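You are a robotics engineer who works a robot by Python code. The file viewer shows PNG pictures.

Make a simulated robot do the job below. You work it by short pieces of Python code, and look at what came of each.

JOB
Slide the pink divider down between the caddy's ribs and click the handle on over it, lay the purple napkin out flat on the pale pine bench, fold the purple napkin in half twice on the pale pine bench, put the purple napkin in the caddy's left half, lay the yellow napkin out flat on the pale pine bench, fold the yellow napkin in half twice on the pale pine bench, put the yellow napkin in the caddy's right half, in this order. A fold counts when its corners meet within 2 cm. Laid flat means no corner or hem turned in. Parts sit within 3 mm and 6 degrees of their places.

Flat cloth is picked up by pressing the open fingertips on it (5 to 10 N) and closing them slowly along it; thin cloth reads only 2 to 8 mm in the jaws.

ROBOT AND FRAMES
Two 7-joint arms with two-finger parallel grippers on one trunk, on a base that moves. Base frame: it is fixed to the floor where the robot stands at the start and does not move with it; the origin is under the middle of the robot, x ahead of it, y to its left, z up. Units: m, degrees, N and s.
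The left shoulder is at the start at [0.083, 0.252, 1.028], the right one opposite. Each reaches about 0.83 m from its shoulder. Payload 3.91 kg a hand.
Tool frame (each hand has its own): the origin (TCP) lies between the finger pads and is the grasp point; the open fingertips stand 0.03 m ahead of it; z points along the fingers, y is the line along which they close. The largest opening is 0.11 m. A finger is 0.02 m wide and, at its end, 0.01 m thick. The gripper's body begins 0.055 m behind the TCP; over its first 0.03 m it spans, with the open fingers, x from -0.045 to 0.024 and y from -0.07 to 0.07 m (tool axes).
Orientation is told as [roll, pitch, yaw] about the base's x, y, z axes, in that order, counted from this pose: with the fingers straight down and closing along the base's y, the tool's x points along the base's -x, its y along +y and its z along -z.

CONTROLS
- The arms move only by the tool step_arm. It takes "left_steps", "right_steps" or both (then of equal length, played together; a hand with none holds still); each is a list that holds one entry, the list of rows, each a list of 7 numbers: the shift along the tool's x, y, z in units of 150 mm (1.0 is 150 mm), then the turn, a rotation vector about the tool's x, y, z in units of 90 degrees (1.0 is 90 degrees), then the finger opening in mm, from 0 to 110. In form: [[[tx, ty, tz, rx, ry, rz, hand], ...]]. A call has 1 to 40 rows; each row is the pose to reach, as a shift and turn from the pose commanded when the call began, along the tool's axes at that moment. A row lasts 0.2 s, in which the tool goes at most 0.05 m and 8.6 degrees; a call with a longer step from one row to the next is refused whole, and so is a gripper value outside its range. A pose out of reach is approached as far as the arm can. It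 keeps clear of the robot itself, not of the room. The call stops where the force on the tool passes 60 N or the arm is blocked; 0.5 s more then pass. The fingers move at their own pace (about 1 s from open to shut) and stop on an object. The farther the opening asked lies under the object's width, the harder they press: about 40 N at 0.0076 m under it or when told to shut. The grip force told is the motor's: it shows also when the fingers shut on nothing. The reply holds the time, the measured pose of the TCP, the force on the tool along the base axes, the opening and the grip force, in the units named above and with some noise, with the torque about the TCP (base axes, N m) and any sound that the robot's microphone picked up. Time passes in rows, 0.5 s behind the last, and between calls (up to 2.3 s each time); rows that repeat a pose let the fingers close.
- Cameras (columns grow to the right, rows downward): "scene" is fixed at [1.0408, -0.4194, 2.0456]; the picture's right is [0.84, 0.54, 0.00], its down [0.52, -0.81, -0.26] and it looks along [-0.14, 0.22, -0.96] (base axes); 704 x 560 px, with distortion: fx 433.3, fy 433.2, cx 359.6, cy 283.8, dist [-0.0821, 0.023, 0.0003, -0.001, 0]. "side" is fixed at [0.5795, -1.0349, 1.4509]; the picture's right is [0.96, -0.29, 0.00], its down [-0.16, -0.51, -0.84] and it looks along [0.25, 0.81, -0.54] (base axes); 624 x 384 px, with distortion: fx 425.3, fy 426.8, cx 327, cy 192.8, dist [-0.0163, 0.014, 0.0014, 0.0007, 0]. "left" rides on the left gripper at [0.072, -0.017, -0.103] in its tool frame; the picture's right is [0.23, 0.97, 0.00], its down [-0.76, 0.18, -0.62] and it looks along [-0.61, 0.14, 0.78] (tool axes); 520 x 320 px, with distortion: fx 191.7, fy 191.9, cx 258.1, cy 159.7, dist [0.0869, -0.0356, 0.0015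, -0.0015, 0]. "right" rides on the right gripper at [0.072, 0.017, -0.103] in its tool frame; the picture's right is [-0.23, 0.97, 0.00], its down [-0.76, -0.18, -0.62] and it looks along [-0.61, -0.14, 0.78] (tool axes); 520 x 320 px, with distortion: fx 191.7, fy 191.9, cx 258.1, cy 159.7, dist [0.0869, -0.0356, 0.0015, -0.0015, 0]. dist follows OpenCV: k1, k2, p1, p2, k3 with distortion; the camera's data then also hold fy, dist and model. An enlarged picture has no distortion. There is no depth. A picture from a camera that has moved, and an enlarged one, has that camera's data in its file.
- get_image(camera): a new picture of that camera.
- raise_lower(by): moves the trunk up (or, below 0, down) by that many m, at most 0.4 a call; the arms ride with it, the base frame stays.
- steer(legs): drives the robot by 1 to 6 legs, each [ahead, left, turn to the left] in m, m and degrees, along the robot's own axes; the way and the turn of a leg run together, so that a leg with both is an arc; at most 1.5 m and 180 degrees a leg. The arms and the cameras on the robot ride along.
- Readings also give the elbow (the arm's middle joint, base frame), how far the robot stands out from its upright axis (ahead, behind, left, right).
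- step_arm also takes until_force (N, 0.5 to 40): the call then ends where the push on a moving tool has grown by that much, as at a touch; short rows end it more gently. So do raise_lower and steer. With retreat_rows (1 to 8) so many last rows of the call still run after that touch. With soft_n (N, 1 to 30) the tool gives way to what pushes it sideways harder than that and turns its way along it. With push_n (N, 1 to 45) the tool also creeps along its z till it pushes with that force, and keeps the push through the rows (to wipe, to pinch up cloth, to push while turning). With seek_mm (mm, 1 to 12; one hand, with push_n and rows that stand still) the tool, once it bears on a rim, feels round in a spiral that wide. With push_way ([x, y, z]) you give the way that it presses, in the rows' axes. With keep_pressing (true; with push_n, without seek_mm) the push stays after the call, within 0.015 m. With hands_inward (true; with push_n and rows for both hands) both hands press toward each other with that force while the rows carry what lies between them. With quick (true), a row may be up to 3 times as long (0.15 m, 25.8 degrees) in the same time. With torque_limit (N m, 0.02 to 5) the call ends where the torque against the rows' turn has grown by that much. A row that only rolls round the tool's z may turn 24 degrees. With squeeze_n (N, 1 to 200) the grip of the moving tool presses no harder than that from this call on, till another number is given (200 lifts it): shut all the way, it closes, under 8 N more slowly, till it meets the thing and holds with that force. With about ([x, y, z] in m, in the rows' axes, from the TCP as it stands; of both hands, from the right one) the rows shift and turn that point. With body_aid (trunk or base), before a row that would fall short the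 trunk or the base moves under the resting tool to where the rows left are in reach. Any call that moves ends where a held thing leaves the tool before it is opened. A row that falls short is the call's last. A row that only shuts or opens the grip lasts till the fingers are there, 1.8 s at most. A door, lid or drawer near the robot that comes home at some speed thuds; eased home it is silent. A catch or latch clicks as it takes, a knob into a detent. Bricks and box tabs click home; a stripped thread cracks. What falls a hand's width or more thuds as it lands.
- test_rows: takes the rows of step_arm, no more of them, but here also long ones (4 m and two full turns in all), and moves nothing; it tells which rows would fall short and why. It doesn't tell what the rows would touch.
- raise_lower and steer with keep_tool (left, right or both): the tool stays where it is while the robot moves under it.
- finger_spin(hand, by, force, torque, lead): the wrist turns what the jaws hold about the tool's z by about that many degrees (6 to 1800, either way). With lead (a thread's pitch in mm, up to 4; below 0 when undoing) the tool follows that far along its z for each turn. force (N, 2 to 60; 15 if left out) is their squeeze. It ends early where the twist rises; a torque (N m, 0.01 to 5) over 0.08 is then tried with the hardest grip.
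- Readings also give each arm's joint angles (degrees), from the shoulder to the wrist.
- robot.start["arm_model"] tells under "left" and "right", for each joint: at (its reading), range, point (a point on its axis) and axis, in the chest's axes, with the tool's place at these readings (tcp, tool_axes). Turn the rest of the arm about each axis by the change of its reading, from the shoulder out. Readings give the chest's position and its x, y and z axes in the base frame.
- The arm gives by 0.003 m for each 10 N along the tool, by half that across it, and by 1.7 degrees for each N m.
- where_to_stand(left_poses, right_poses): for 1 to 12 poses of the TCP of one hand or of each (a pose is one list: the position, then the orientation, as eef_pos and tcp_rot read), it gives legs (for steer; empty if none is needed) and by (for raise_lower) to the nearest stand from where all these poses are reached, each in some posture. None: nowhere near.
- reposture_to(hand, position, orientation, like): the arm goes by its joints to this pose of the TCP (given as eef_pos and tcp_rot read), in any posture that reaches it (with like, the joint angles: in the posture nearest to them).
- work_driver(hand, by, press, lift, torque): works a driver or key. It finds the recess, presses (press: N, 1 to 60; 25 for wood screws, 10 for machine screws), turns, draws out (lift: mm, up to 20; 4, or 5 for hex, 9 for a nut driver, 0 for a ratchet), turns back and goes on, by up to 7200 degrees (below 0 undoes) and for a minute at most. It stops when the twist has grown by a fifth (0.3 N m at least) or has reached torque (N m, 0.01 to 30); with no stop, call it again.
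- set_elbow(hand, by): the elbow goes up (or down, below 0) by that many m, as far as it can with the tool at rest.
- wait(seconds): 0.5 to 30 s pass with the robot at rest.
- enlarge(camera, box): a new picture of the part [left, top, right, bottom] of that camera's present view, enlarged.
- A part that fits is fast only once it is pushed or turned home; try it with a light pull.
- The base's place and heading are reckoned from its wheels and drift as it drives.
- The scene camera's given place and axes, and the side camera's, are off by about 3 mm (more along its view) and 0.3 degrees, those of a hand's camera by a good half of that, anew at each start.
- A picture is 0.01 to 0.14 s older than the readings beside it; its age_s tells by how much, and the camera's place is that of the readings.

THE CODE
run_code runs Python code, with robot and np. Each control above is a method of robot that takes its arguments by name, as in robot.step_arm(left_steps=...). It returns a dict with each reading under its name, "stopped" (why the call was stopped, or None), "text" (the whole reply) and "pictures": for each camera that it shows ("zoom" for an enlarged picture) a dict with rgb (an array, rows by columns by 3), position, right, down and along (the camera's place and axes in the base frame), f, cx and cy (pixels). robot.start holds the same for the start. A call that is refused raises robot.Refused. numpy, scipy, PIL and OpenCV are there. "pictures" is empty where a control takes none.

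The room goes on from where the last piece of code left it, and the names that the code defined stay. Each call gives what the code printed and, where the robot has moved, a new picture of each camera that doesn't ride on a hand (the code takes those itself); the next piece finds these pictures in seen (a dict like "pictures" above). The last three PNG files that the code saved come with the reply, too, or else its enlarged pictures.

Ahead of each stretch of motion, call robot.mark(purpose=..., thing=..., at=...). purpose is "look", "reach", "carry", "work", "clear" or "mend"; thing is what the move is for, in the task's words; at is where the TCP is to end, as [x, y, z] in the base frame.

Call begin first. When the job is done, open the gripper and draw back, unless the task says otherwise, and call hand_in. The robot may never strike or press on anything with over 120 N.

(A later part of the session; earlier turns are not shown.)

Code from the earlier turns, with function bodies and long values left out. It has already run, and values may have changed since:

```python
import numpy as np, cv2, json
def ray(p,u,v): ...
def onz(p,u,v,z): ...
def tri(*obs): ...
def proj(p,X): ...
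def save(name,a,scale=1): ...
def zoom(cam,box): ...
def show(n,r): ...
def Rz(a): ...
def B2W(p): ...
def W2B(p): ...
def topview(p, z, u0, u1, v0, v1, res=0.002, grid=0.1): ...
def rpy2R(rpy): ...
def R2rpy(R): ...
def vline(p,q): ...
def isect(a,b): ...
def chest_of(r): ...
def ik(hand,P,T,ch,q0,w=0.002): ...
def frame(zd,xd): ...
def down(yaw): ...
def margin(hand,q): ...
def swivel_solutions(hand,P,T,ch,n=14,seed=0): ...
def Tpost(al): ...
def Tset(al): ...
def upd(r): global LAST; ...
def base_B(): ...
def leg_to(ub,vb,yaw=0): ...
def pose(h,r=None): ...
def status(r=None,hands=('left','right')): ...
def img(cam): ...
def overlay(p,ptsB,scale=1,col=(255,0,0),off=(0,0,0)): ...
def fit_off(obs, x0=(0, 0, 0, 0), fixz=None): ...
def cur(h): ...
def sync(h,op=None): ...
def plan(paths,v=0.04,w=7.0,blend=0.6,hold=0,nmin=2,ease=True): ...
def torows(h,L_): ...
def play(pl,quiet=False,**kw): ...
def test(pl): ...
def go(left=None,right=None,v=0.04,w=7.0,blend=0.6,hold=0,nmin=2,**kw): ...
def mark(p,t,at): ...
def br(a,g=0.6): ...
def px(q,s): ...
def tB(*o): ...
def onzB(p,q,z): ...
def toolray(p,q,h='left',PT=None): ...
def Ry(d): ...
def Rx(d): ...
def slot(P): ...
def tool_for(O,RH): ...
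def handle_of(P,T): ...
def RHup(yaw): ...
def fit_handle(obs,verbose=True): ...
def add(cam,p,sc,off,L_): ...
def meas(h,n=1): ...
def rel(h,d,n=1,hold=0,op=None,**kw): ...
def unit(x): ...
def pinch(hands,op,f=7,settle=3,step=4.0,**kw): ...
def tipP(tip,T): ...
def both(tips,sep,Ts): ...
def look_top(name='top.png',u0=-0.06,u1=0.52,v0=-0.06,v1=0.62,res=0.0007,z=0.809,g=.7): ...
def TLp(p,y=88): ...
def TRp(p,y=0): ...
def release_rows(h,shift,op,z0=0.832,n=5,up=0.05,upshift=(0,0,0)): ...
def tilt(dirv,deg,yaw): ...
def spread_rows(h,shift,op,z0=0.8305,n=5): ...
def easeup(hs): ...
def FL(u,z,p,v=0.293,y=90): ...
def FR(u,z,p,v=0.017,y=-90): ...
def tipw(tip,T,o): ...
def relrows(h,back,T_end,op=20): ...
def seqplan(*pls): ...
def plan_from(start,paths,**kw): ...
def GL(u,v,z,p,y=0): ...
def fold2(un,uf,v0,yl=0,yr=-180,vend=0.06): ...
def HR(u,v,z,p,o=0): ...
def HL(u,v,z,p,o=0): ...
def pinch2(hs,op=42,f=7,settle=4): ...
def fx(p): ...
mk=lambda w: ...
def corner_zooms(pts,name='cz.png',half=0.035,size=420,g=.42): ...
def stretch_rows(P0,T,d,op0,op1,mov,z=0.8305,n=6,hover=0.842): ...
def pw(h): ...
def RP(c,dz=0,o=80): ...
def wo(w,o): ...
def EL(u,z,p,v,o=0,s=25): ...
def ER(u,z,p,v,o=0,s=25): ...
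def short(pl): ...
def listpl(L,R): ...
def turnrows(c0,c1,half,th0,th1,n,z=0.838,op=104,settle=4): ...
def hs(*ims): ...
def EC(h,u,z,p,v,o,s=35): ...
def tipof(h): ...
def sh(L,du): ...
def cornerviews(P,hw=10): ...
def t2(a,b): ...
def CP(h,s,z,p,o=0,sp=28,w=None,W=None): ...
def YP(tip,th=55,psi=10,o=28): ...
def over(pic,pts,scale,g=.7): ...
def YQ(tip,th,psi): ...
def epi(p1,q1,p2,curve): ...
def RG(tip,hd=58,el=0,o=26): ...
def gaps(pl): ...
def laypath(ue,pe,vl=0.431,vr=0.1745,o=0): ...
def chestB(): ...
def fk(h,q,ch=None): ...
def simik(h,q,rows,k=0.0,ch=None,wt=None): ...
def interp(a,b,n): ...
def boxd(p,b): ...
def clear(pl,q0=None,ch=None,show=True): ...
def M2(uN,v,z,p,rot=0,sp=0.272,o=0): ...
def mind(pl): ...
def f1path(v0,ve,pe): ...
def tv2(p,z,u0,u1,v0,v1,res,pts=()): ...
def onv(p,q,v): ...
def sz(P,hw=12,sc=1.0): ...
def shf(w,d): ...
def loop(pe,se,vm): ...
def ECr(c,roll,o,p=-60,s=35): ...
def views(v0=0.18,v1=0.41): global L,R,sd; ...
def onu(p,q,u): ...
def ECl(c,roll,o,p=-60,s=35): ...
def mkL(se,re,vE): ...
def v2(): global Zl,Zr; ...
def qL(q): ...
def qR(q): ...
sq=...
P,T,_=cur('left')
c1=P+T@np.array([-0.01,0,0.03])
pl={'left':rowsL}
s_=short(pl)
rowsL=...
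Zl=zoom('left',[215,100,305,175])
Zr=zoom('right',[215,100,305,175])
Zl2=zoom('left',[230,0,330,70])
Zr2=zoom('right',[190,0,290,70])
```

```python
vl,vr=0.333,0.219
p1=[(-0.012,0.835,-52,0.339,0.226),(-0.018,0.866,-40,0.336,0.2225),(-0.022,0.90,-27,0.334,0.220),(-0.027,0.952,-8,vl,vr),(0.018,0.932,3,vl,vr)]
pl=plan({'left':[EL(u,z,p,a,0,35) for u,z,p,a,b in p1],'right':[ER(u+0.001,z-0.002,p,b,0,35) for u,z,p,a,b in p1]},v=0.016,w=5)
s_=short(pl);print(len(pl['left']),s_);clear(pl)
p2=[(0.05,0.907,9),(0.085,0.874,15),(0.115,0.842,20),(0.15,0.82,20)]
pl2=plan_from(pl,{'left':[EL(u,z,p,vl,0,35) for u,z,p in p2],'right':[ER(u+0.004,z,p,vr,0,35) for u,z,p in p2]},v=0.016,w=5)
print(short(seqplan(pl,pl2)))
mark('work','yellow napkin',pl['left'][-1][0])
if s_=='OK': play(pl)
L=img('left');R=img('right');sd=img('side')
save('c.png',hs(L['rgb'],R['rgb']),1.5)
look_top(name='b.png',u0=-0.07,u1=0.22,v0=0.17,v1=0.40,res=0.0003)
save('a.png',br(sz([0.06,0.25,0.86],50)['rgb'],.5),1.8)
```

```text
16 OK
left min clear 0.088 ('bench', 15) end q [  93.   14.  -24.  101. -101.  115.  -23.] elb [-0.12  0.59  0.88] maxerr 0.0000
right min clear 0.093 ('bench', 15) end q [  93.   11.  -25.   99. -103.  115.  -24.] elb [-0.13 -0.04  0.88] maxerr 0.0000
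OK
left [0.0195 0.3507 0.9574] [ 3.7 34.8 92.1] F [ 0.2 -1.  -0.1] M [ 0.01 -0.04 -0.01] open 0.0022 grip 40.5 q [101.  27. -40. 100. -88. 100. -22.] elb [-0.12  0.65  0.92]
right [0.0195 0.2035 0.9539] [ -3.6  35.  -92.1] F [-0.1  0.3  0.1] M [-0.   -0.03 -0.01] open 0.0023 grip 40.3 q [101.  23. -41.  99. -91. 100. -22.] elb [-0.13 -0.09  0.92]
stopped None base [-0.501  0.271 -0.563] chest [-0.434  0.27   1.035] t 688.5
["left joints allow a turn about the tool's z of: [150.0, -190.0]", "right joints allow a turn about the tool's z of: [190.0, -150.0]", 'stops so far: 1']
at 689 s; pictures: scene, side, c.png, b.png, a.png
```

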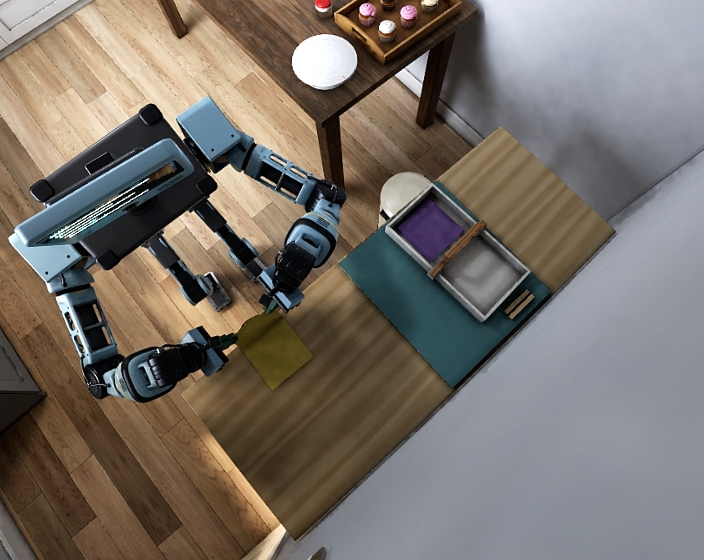

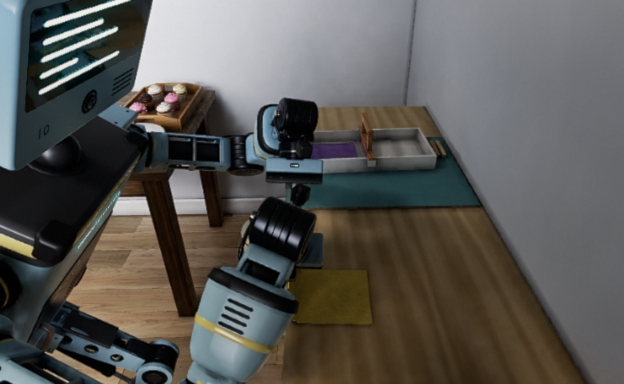

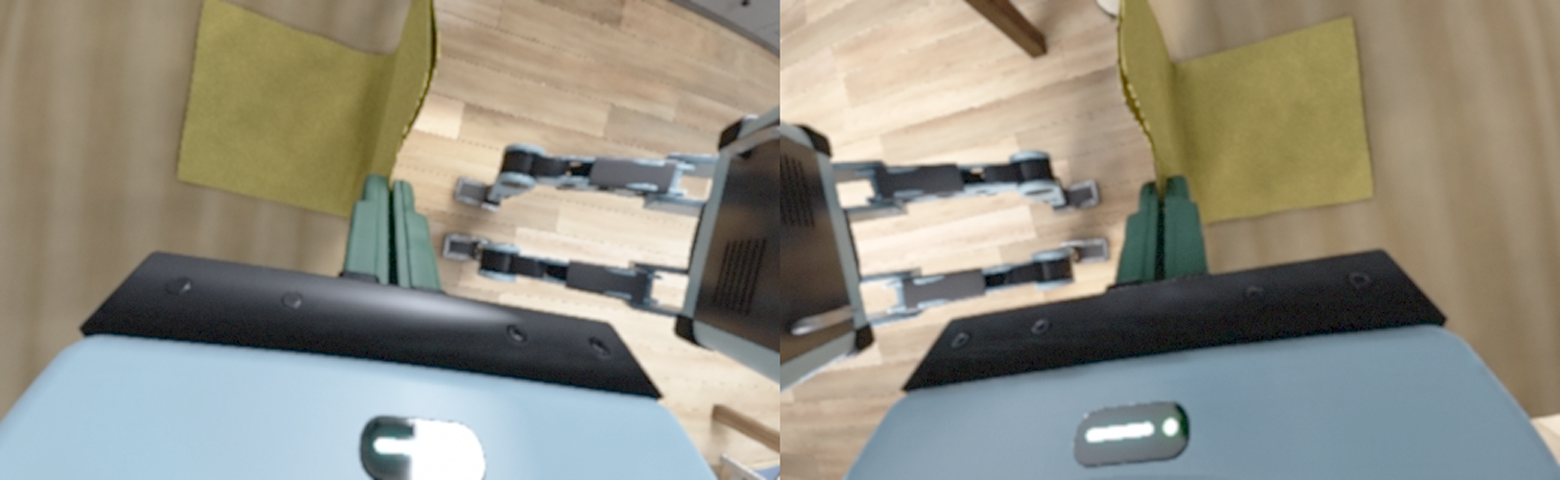

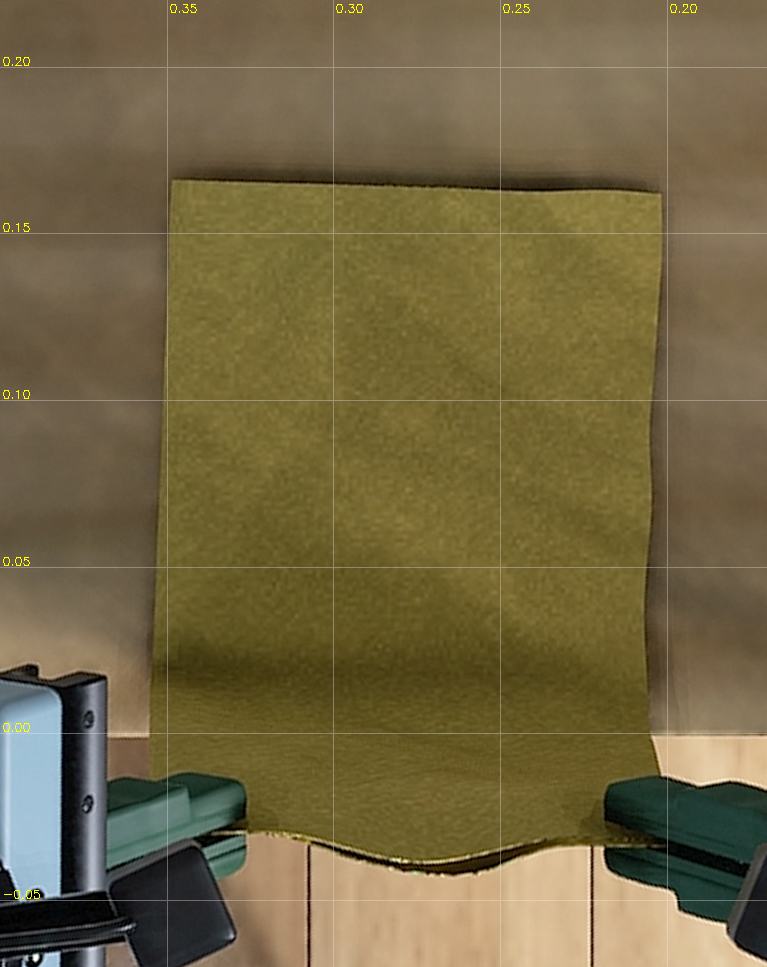

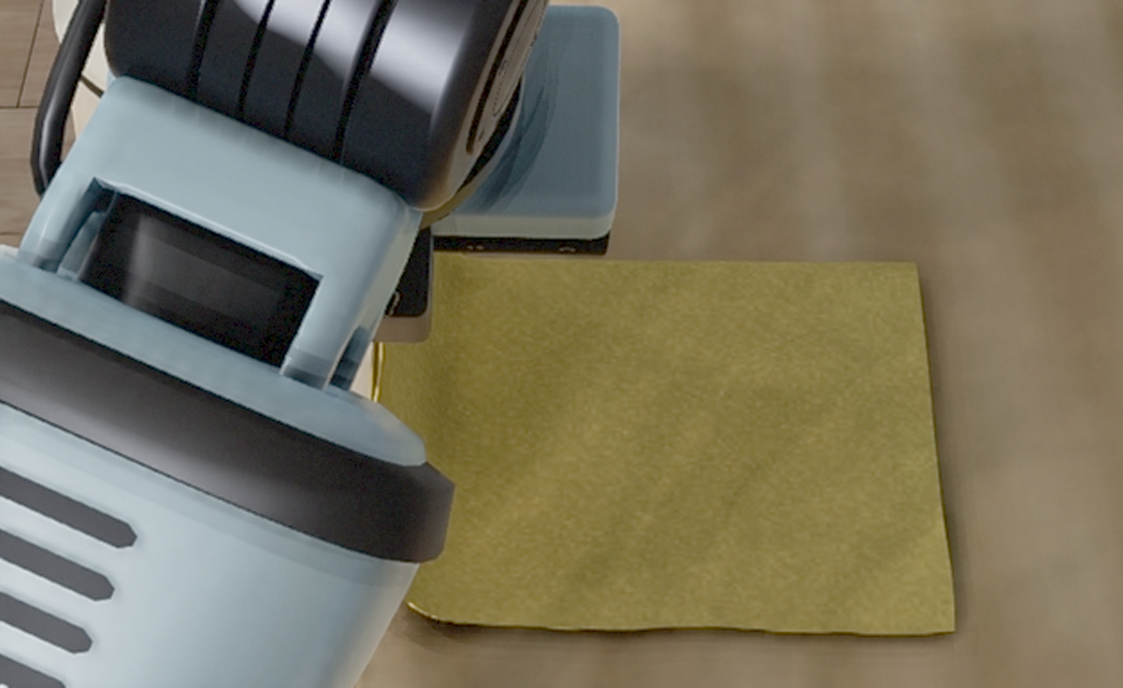

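```python
Zl=zoom('left',[100,0,190,135]);Zr=zoom('right',[340,0,420,145])
save('a.png',br(Zl['rgb'],.6),2.4);save('b.png',br(Zr['rgb'],.6),2.4)
print(tB((L,*px((177,178),1.5)),(R,*px((1352-780,16),1.5))),tB((L,*px((204,0),1.5)),(R,*px((1374-780,196),1.5))))
for z in (0.806,0.812): print(z,onzB(L,px((177,178),1.5),z),onzB(R,px((1374-780,196),1.5),z))
```

```text
(array([0.1739, 0.3431, 0.7958]), [1.8, 1.8]) (array([0.1729, 0.1952, 0.7931]), [2.0, 2.0])
0.806 [0.1712 0.3432 0.806 ] [0.1649 0.1956 0.806 ]
0.812 [0.1684 0.3434 0.812 ] [0.1622 0.1958 0.812 ]
at 689 s; pictures: a.png, b.png
```

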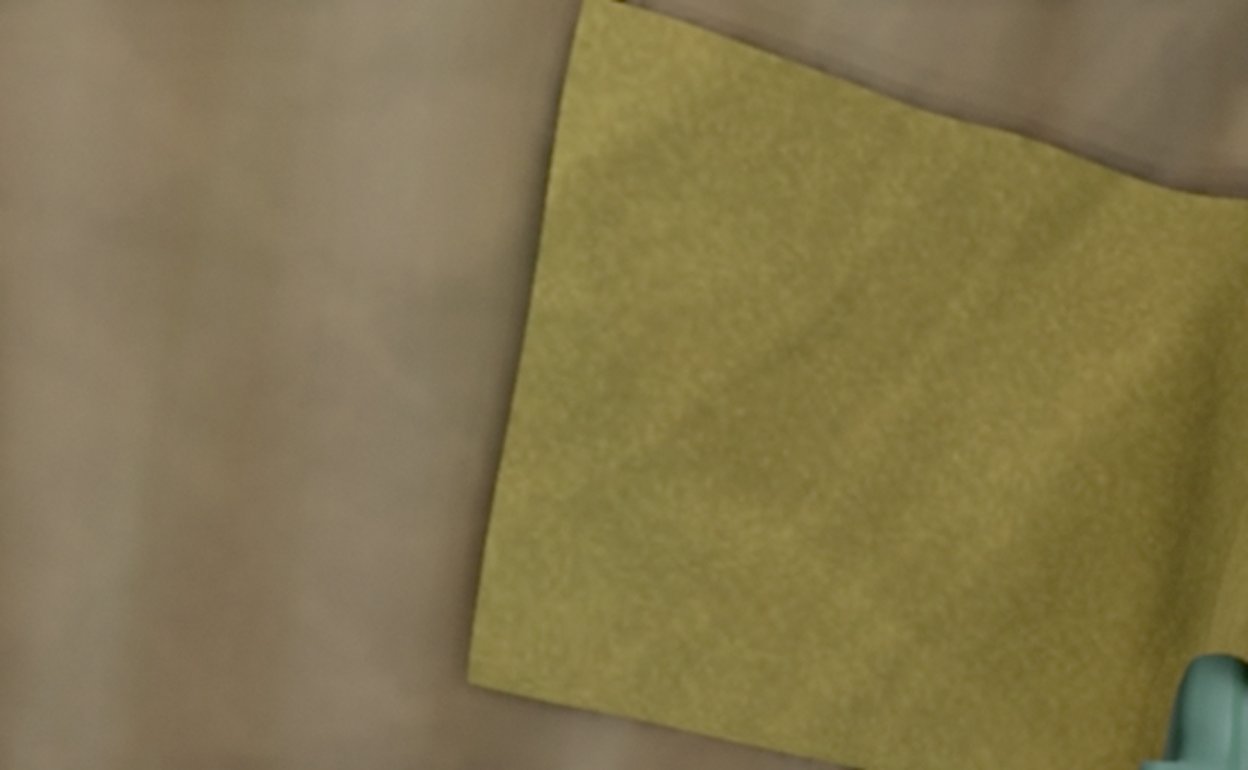

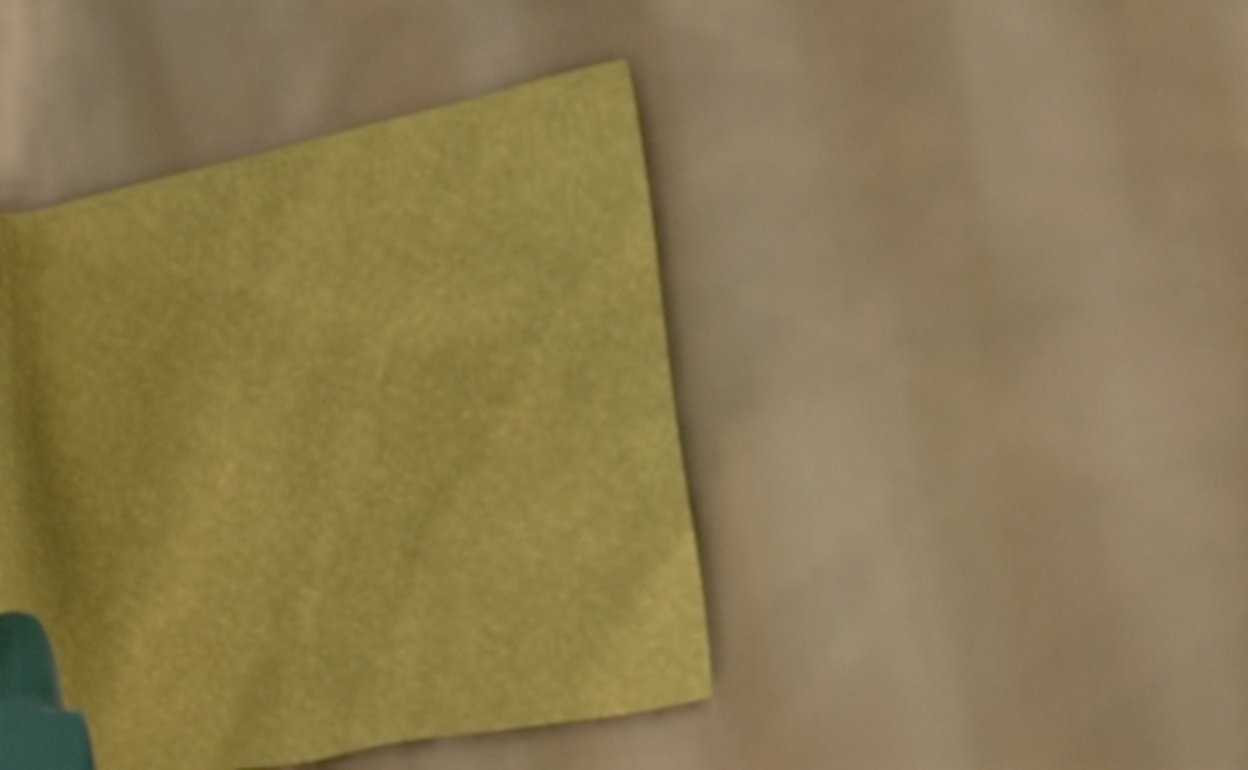

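```python
p2=[(0.05,0.907,9,0.330,0.2145,0.0),(0.085,0.874,15,0.327,0.211,-0.002),(0.117,0.843,20,0.325,0.208,-0.005),(0.152,0.821,20,0.324,0.207,-0.007)]
pl=plan({'left':[EL(u,z,p,a,0,35) for u,z,p,a,b,d in p2],'right':[ER(u+d,z,p,b,0,35) for u,z,p,a,b,d in p2]},v=0.014,w=5)
s_=short(pl);print(len(pl['left']),s_);clear(pl)
mark('work','yellow napkin',pl['left'][-1][0])
if s_=='OK': play(pl)
L=img('left');R=img('right');sd=img('side')
save('c.png',hs(zoom('left',[170,50,370,175])['rgb'],zoom('right',[150,50,350,175])['rgb']),1.5)
look_top(name='b.png',u0=-0.02,u1=0.22,v0=0.16,v1=0.39,res=0.0003)
save('a.png',br(sz([0.10,0.24,0.82],36)['rgb'],.5),1.8)
```

```text
15 OK
left min clear 0.095 ('bench', 10) end q [112.   5. -48.  31. -91. 101. -58.] elb [-0.08  0.53  0.97] maxerr 0.0000
right min clear 0.093 ('bench', 10) end q [111.   5. -47.  33. -92. 102. -58.] elb [-0.09  0.01  0.96] maxerr 0.0000
left [0.1594 0.3418 0.8428] [ 24.   32.6 103.3] F [-0.  -0.7  0.1] M [-0.02 -0.02  0.02] open 0.0022 grip 40.4 q [111.   6. -49.  32. -90. 101. -58.] elb [-0.09  0.53  0.96]
right [0.1527 0.1895 0.843 ] [ -23.8   32.9 -103.7] F [-0.6  0.7 -0.3] M [ 0.02 -0.04  0.01] open 0.0023 grip 40.3 q [110.   6. -48.  35. -92. 101. -57.] elb [-0.09  0.    0.96]
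stopped None base [-0.501  0.271 -0.563] chest [-0.434  0.27   1.035] t 692.4
["left joints allow a turn about the tool's z of: [110.0, -230.0]", "right joints allow a turn about the tool's z of: [230.0, -110.0]", 'stops so far: 1']
at 692 s; pictures: scene, side, c.png, b.png, a.png
```

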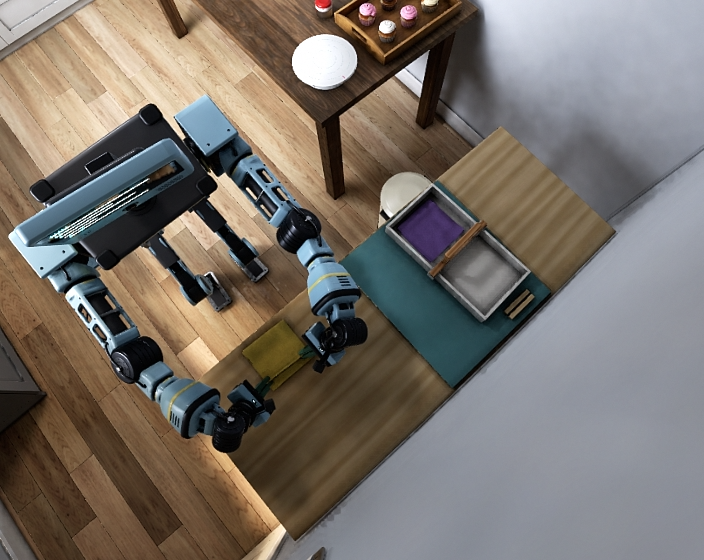

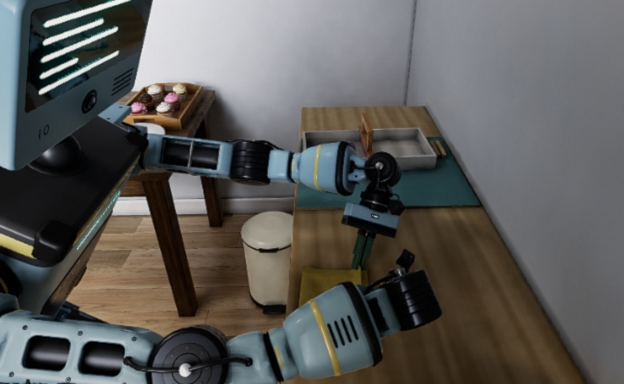

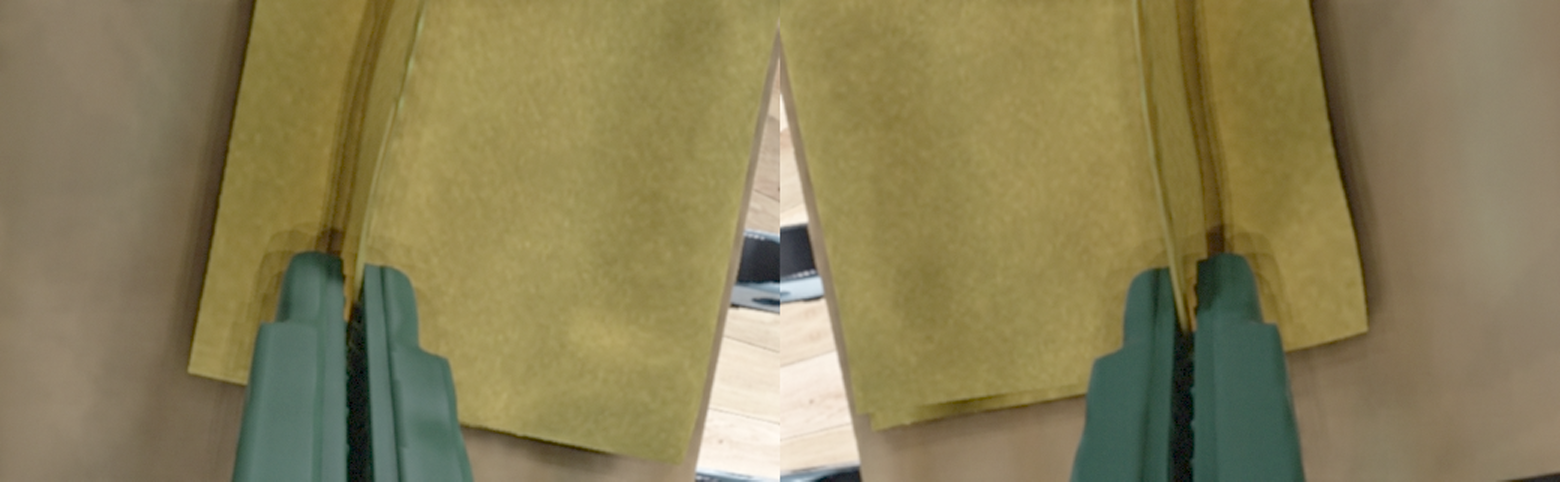

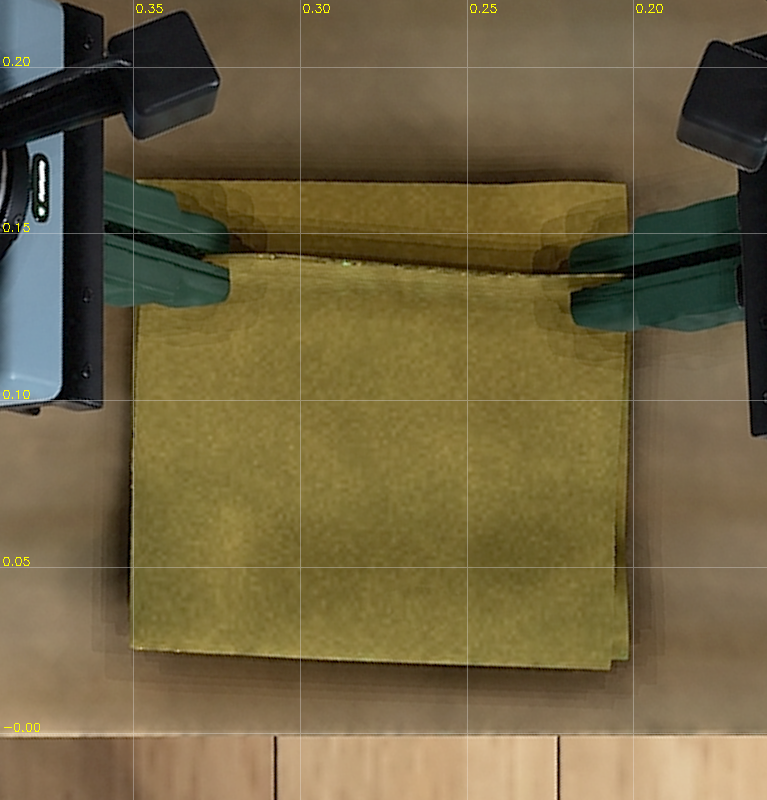

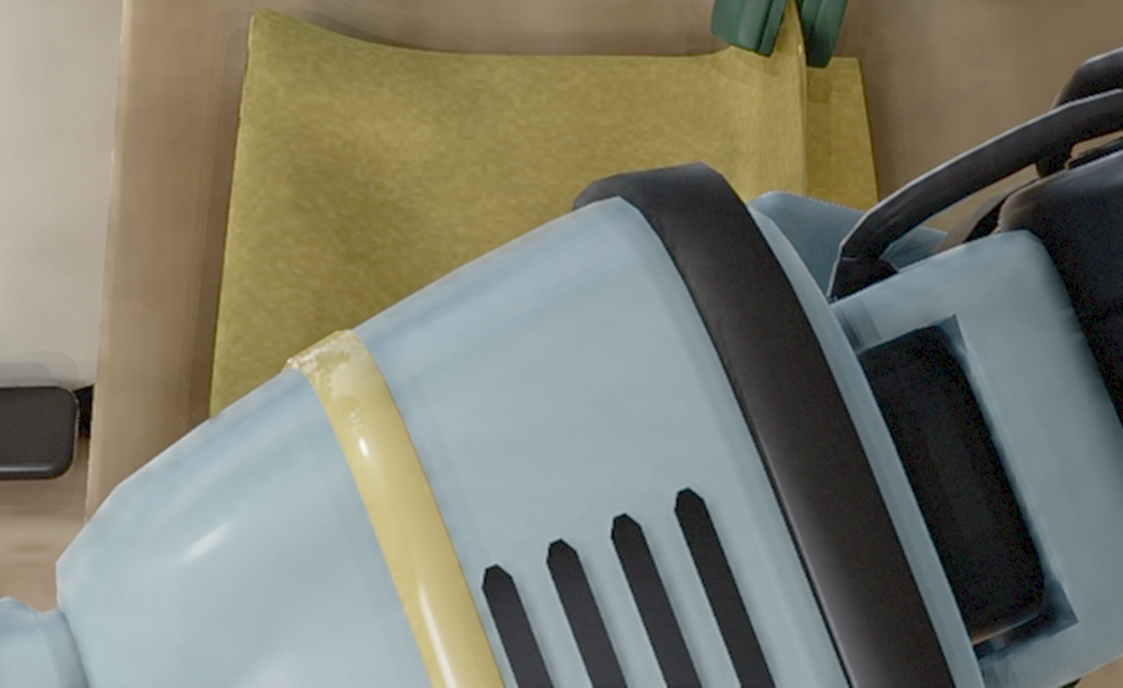

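```python
rs=[(0.153,0.8215,20,0,-0.004),(0.154,0.8225,20,0,-0.002),(0.156,0.824,19,8,-0.002),(0.160,0.826,18,16,-0.002),(0.165,0.827,16,24,-0.002),(0.169,0.830,14,24,-0.002),(0.172,0.838,11,24,-0.002),(0.170,0.851,8,24,-0.002),(0.162,0.868,5,24,-0.002),(0.150,0.885,2,24,0),(0.141,0.895,0,24,0)]
pl={'left':[EL(u,z,p,0.324+0.002*max(0,i-6),o,35) for i,(u,z,p,o,d) in enumerate(rs)],'right':[ER(u+d,z,p,0.207-0.002*max(0,i-6),o,35) for i,(u,z,p,o,d) in enumerate(rs)]}
s_=short(pl);print(s_)
mark('clear','yellow napkin',pl['left'][-1][0])
if s_=='OK': play(pl)
L=img('left');R=img('right');sd=img('side')
save('c.png',hs(zoom('left',[150,30,350,155])['rgb'],zoom('right',[170,30,370,155])['rgb']),1.5)
look_top(name='b.png',u0=-0.02,u1=0.22,v0=0.16,v1=0.39,res=0.0003)
save('a.png',br(sz([0.10,0.24,0.82],36)['rgb'],.5),1.8)
```

```text
OK
left [0.14   0.3492 0.9188] [ 0.4 35.1 90.3] F [ 0.4  0.1 -0.5] M [-0.01  0.05  0.01] open 0.0237 grip 0.1 q [108.  20. -48.  69. -93.  93. -45.] elb [-0.1   0.61  0.95]
right [0.1419 0.182  0.918 ] [  0.1  35.  -90. ] F [-0.7  0.5 -0.1] M [0.01 0.05 0.  ] open 0.0238 grip 0.0 q [108.  18. -47.  68. -94.  94. -47.] elb [-0.11 -0.06  0.95]
stopped None base [-0.501  0.271 -0.563] chest [-0.433  0.27   1.035] t 695.1
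["left joints allow a turn about the tool's z of: [120.0, -220.0]", "right joints allow a turn about the tool's z of: [220.0, -120.0]", 'stops so far: 1']
at 695 s; pictures: scene, side, c.png, b.png, a.png
```

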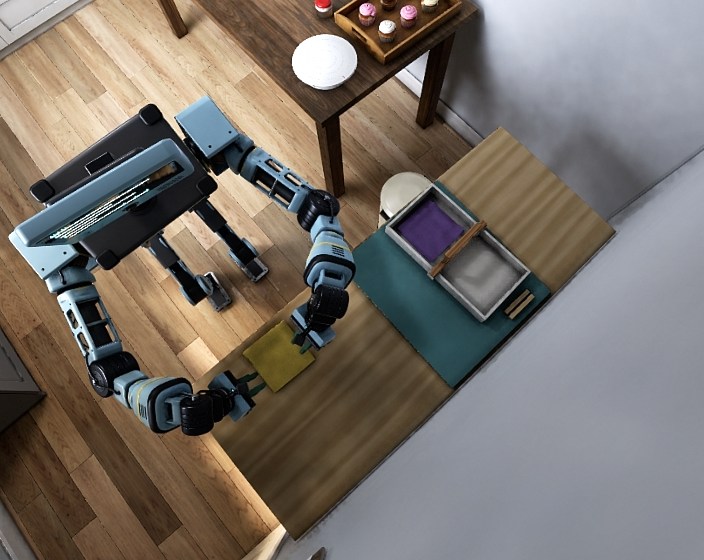

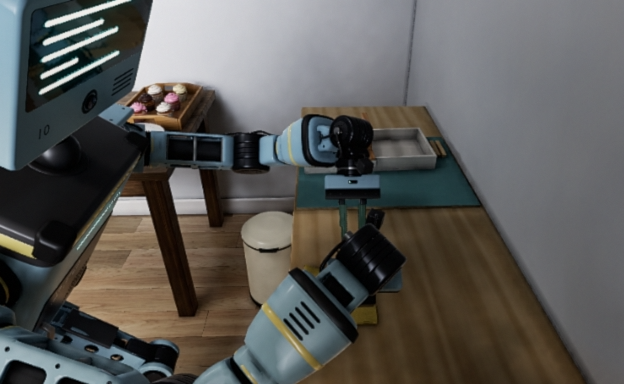

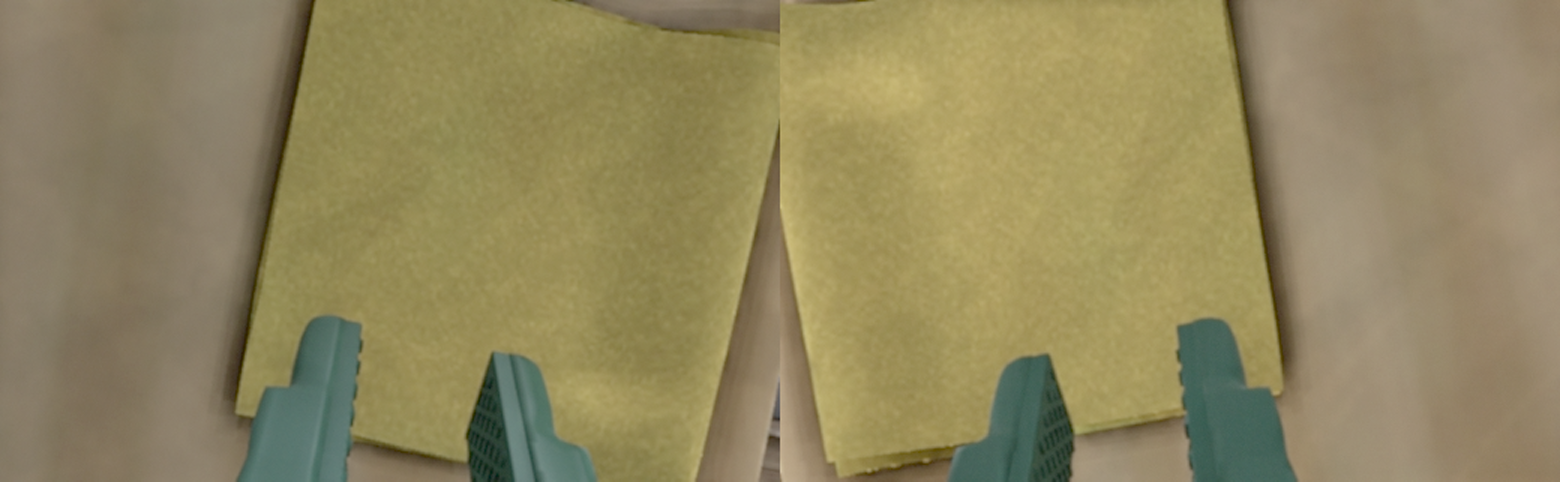

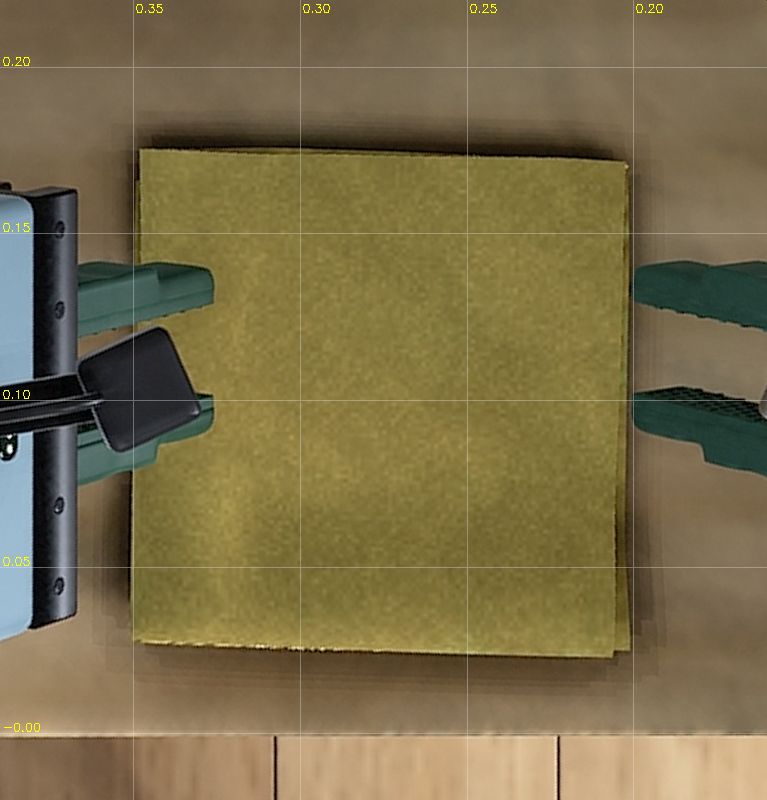

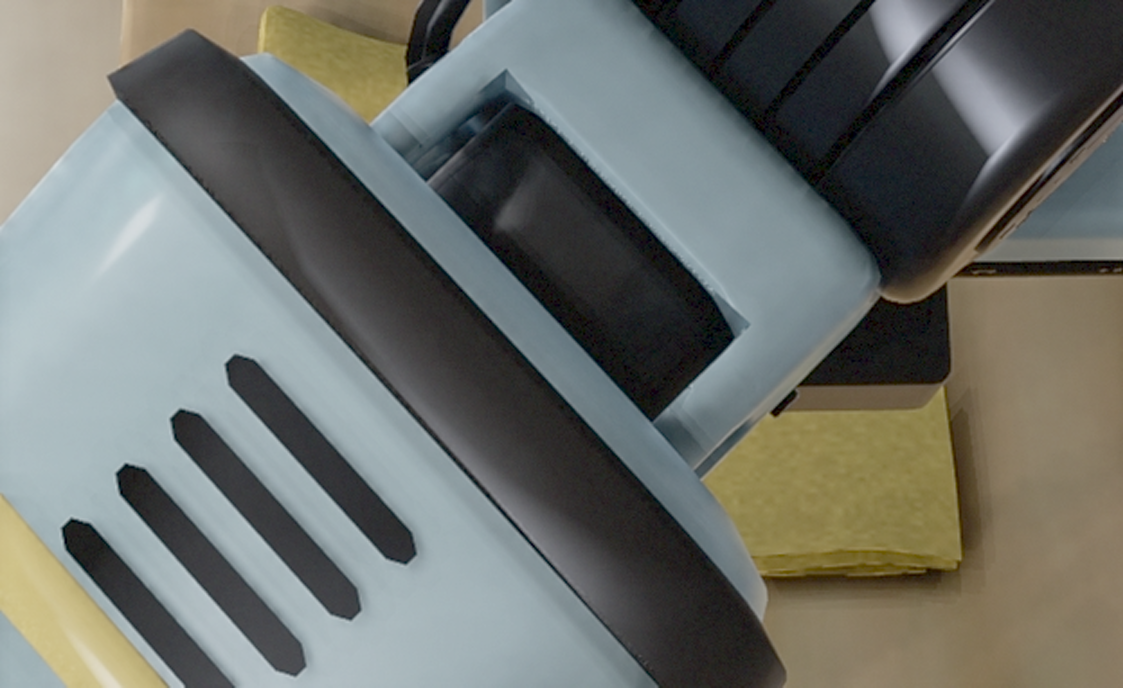

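```python
Zs,Zd=cornerviews([0.165,0.205,0.81],hw=8)
corner_zooms([(0.168,0.205),(0.17,0.346)],name='c.png',half=0.022,size=520)
```

```text
at 695 s; pictures: a.png, b.png, c.png
```

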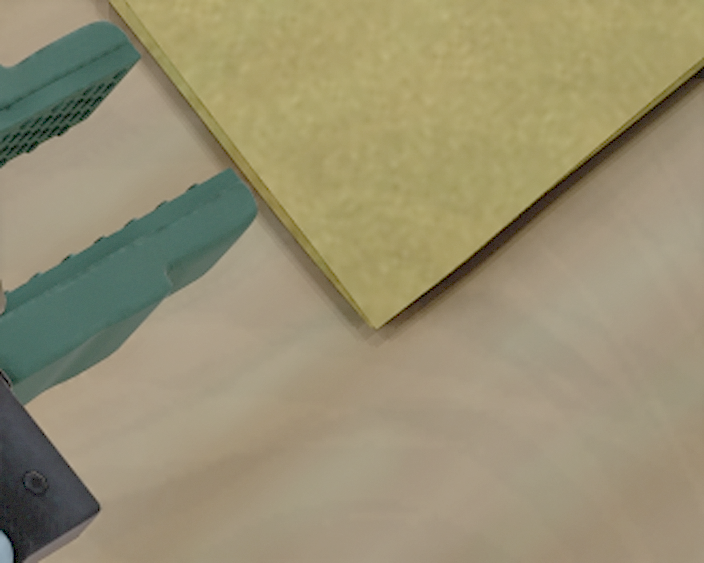

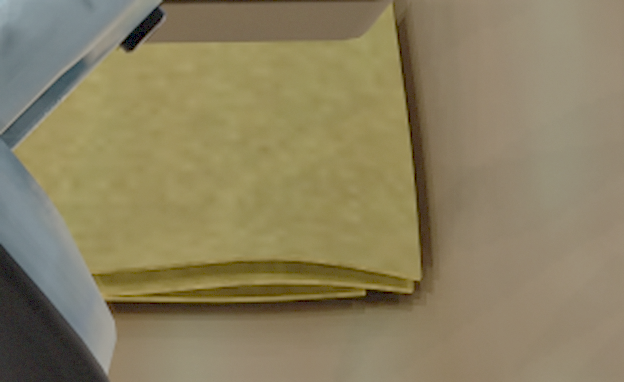

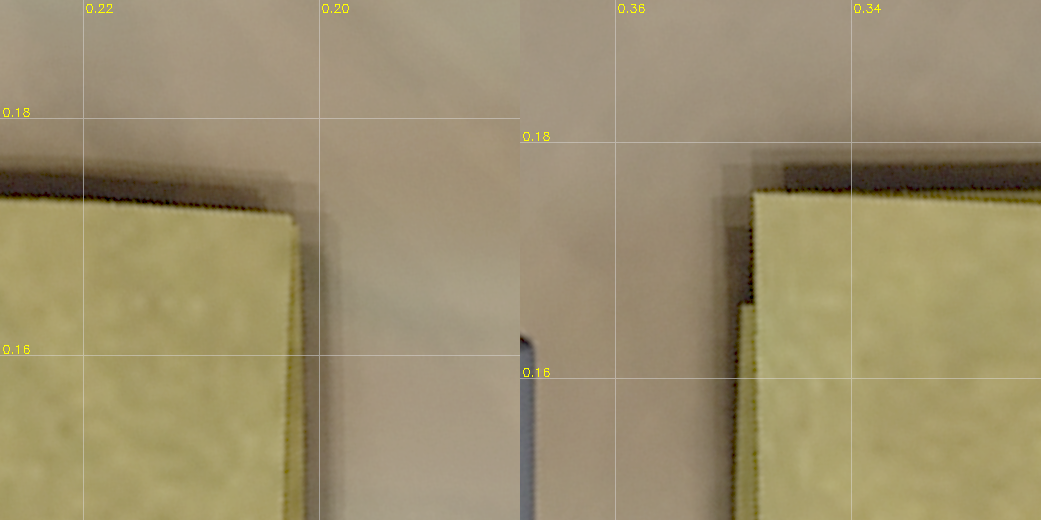

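```python
sp_=28;dz=0.010*np.sin(np.radians(sp_))
def PR(u,zl,o=0,vL=0.321,vR=0.225): return EL(u+0.003,zl+dz,0,vL,o,sp_),ER(u-0.002,zl+dz,0,vR,o,sp_)
ap=[PR(0.085,0.86),PR(0.052,0.834)]
pa=plan({'left':[w[0] for w in ap],'right':[w[1] for w in ap]},v=0.022,w=5)
st=[(0.047,0.829),(0.042,0.8245),(0.037,0.821),(0.032,0.818),(0.028,0.8155),(0.025,0.813),(0.023,0.8115)]
ws=[PR(*a) for a in st];pp={'left':[w[0] for w in ws],'right':[w[1] for w in ws]}
print(short(seqplan(pa,pp)),mind(pp).min());clear(seqplan(pa,pp))
mark('work','yellow napkin',pp['left'][-1][0])
play(pa,quiet=True)
L=img('left');R=img('right');sd=img('side')
save('c.png',hs(zoom('left',[170,50,370,175])['rgb'],zoom('right',[150,50,350,175])['rgb']),1.5)
save('a.png',br(sz([0.09,0.24,0.82],36)['rgb'],.5),1.8)
status()
```

```text
OK 0.094
left min clear 0.083 ('bench', 14) end q [  95.   28.  -52.  102. -100.   91.  -27.] elb [-0.14  0.66  0.89] maxerr 0.0000
right min clear 0.083 ('bench', 14) end q [  95.   26.  -52.  101. -101.   92.  -27.] elb [-0.14 -0.11  0.89] maxerr 0.0000
left [0.0559 0.3364 0.8661] [-0.1 28.2 90.1] F [ 0.1 -0.2 -0.7] M [ 0.02 -0.01 -0.01] open 0.0 grip 31.5 q [ 99.  26. -52.  94. -98.  92. -30.] elb [-0.13  0.64  0.91]
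right [0.0506 0.2112 0.8646] [ -0.1  28.3 -90.2] F [0.1 0.2 1. ] M [ 0.    0.   -0.01] open 0.0 grip 31.2 q [  98.   23.  -50.   94. -100.   93.  -30.] elb [-0.13 -0.09  0.9 ]
stopped None base [-0.501  0.271 -0.563] chest [-0.434  0.271  1.036] t 697.0
at 697 s; pictures: scene, side, c.png, a.png
```

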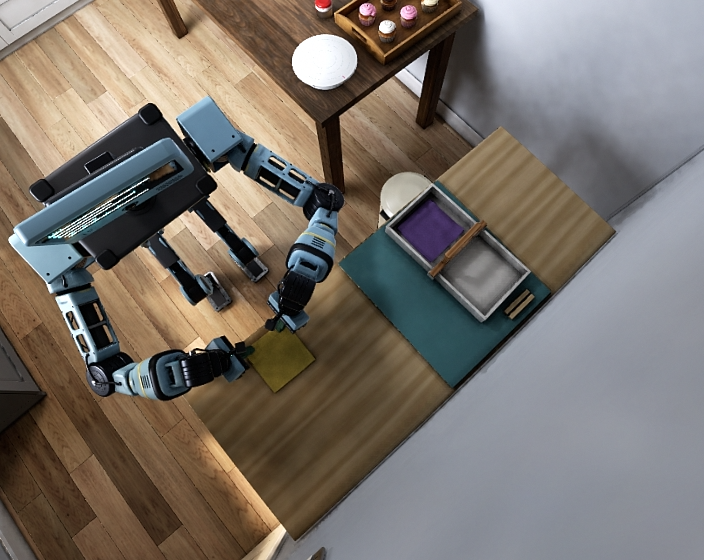

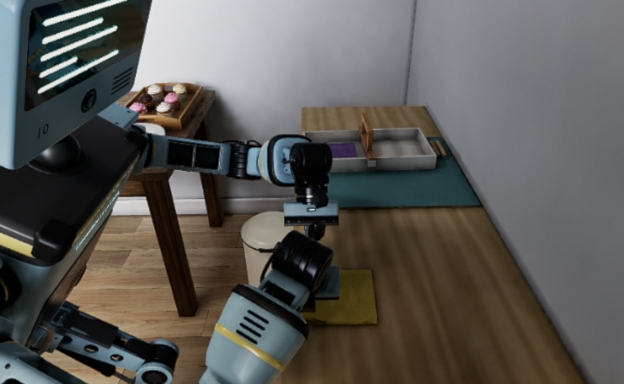

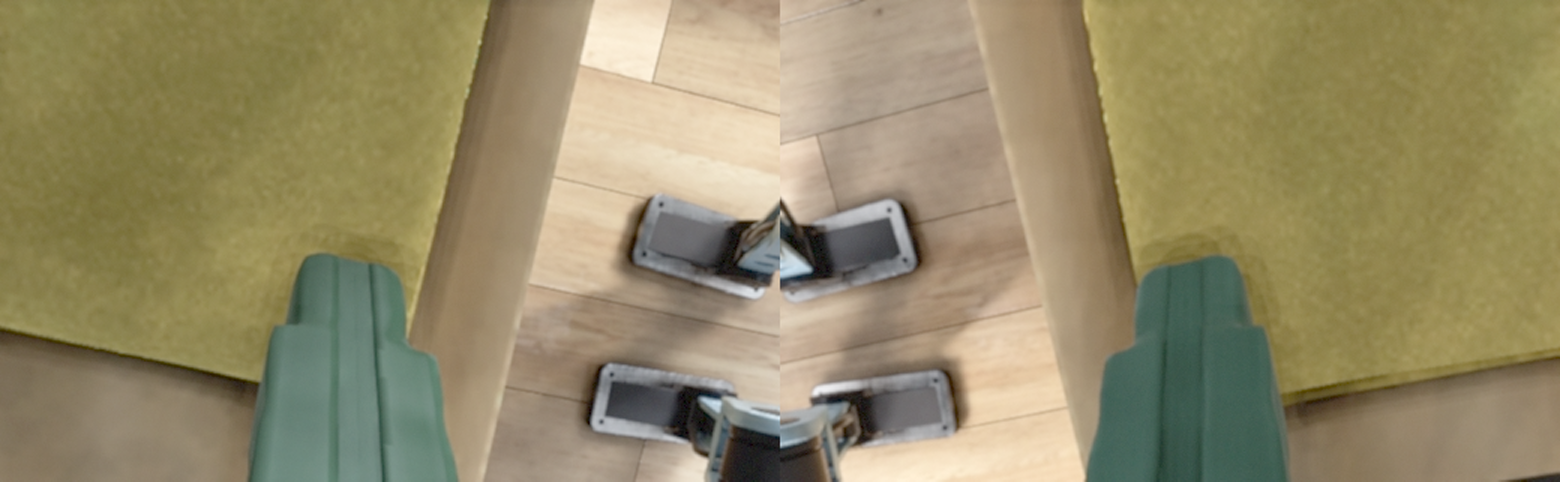

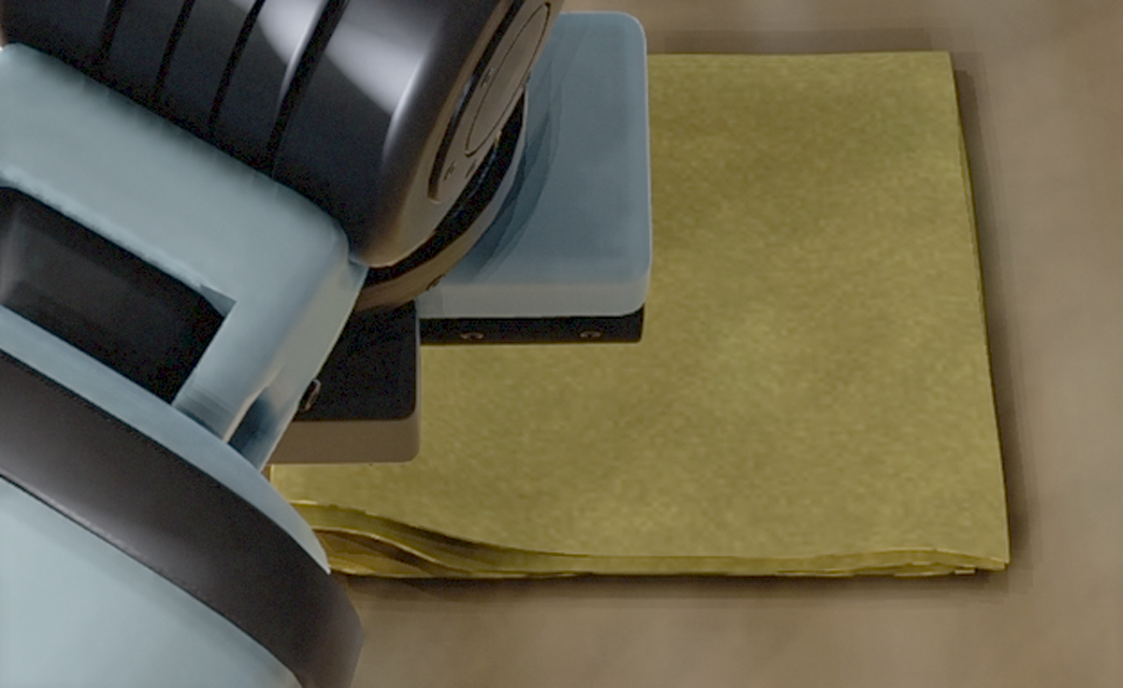

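```python
Z1=sz([0.05,0.205,0.812],10);save('a.png',br(Z1['rgb'],.4),1.8)
Z2=sz([0.15,0.205,0.806],7);save('b.png',br(Z2['rgb'],.35),1.8)
Z0=sz([0.09,0.24,0.82],36)
for q,v in (((300,503),0.206),((320,528),0.2015),((360,575),0.2015),((600,557),0.204),((600,575),0.2015),((1008,563),0.202)): print(q,np.round(onv(Z0,px(q,1.8),v),4))
```

```text
(300, 503) [0.0355 0.206  0.814 ]
(320, 528) [0.0396 0.2015 0.8118]
(360, 575) [0.0472 0.2015 0.7978]
(600, 557) [0.0956 0.204  0.7991]
(600, 575) [0.0955 0.2015 0.7967]
(1008, 563) [0.1779 0.202  0.7977]
at 697 s; pictures: a.png, b.png
```

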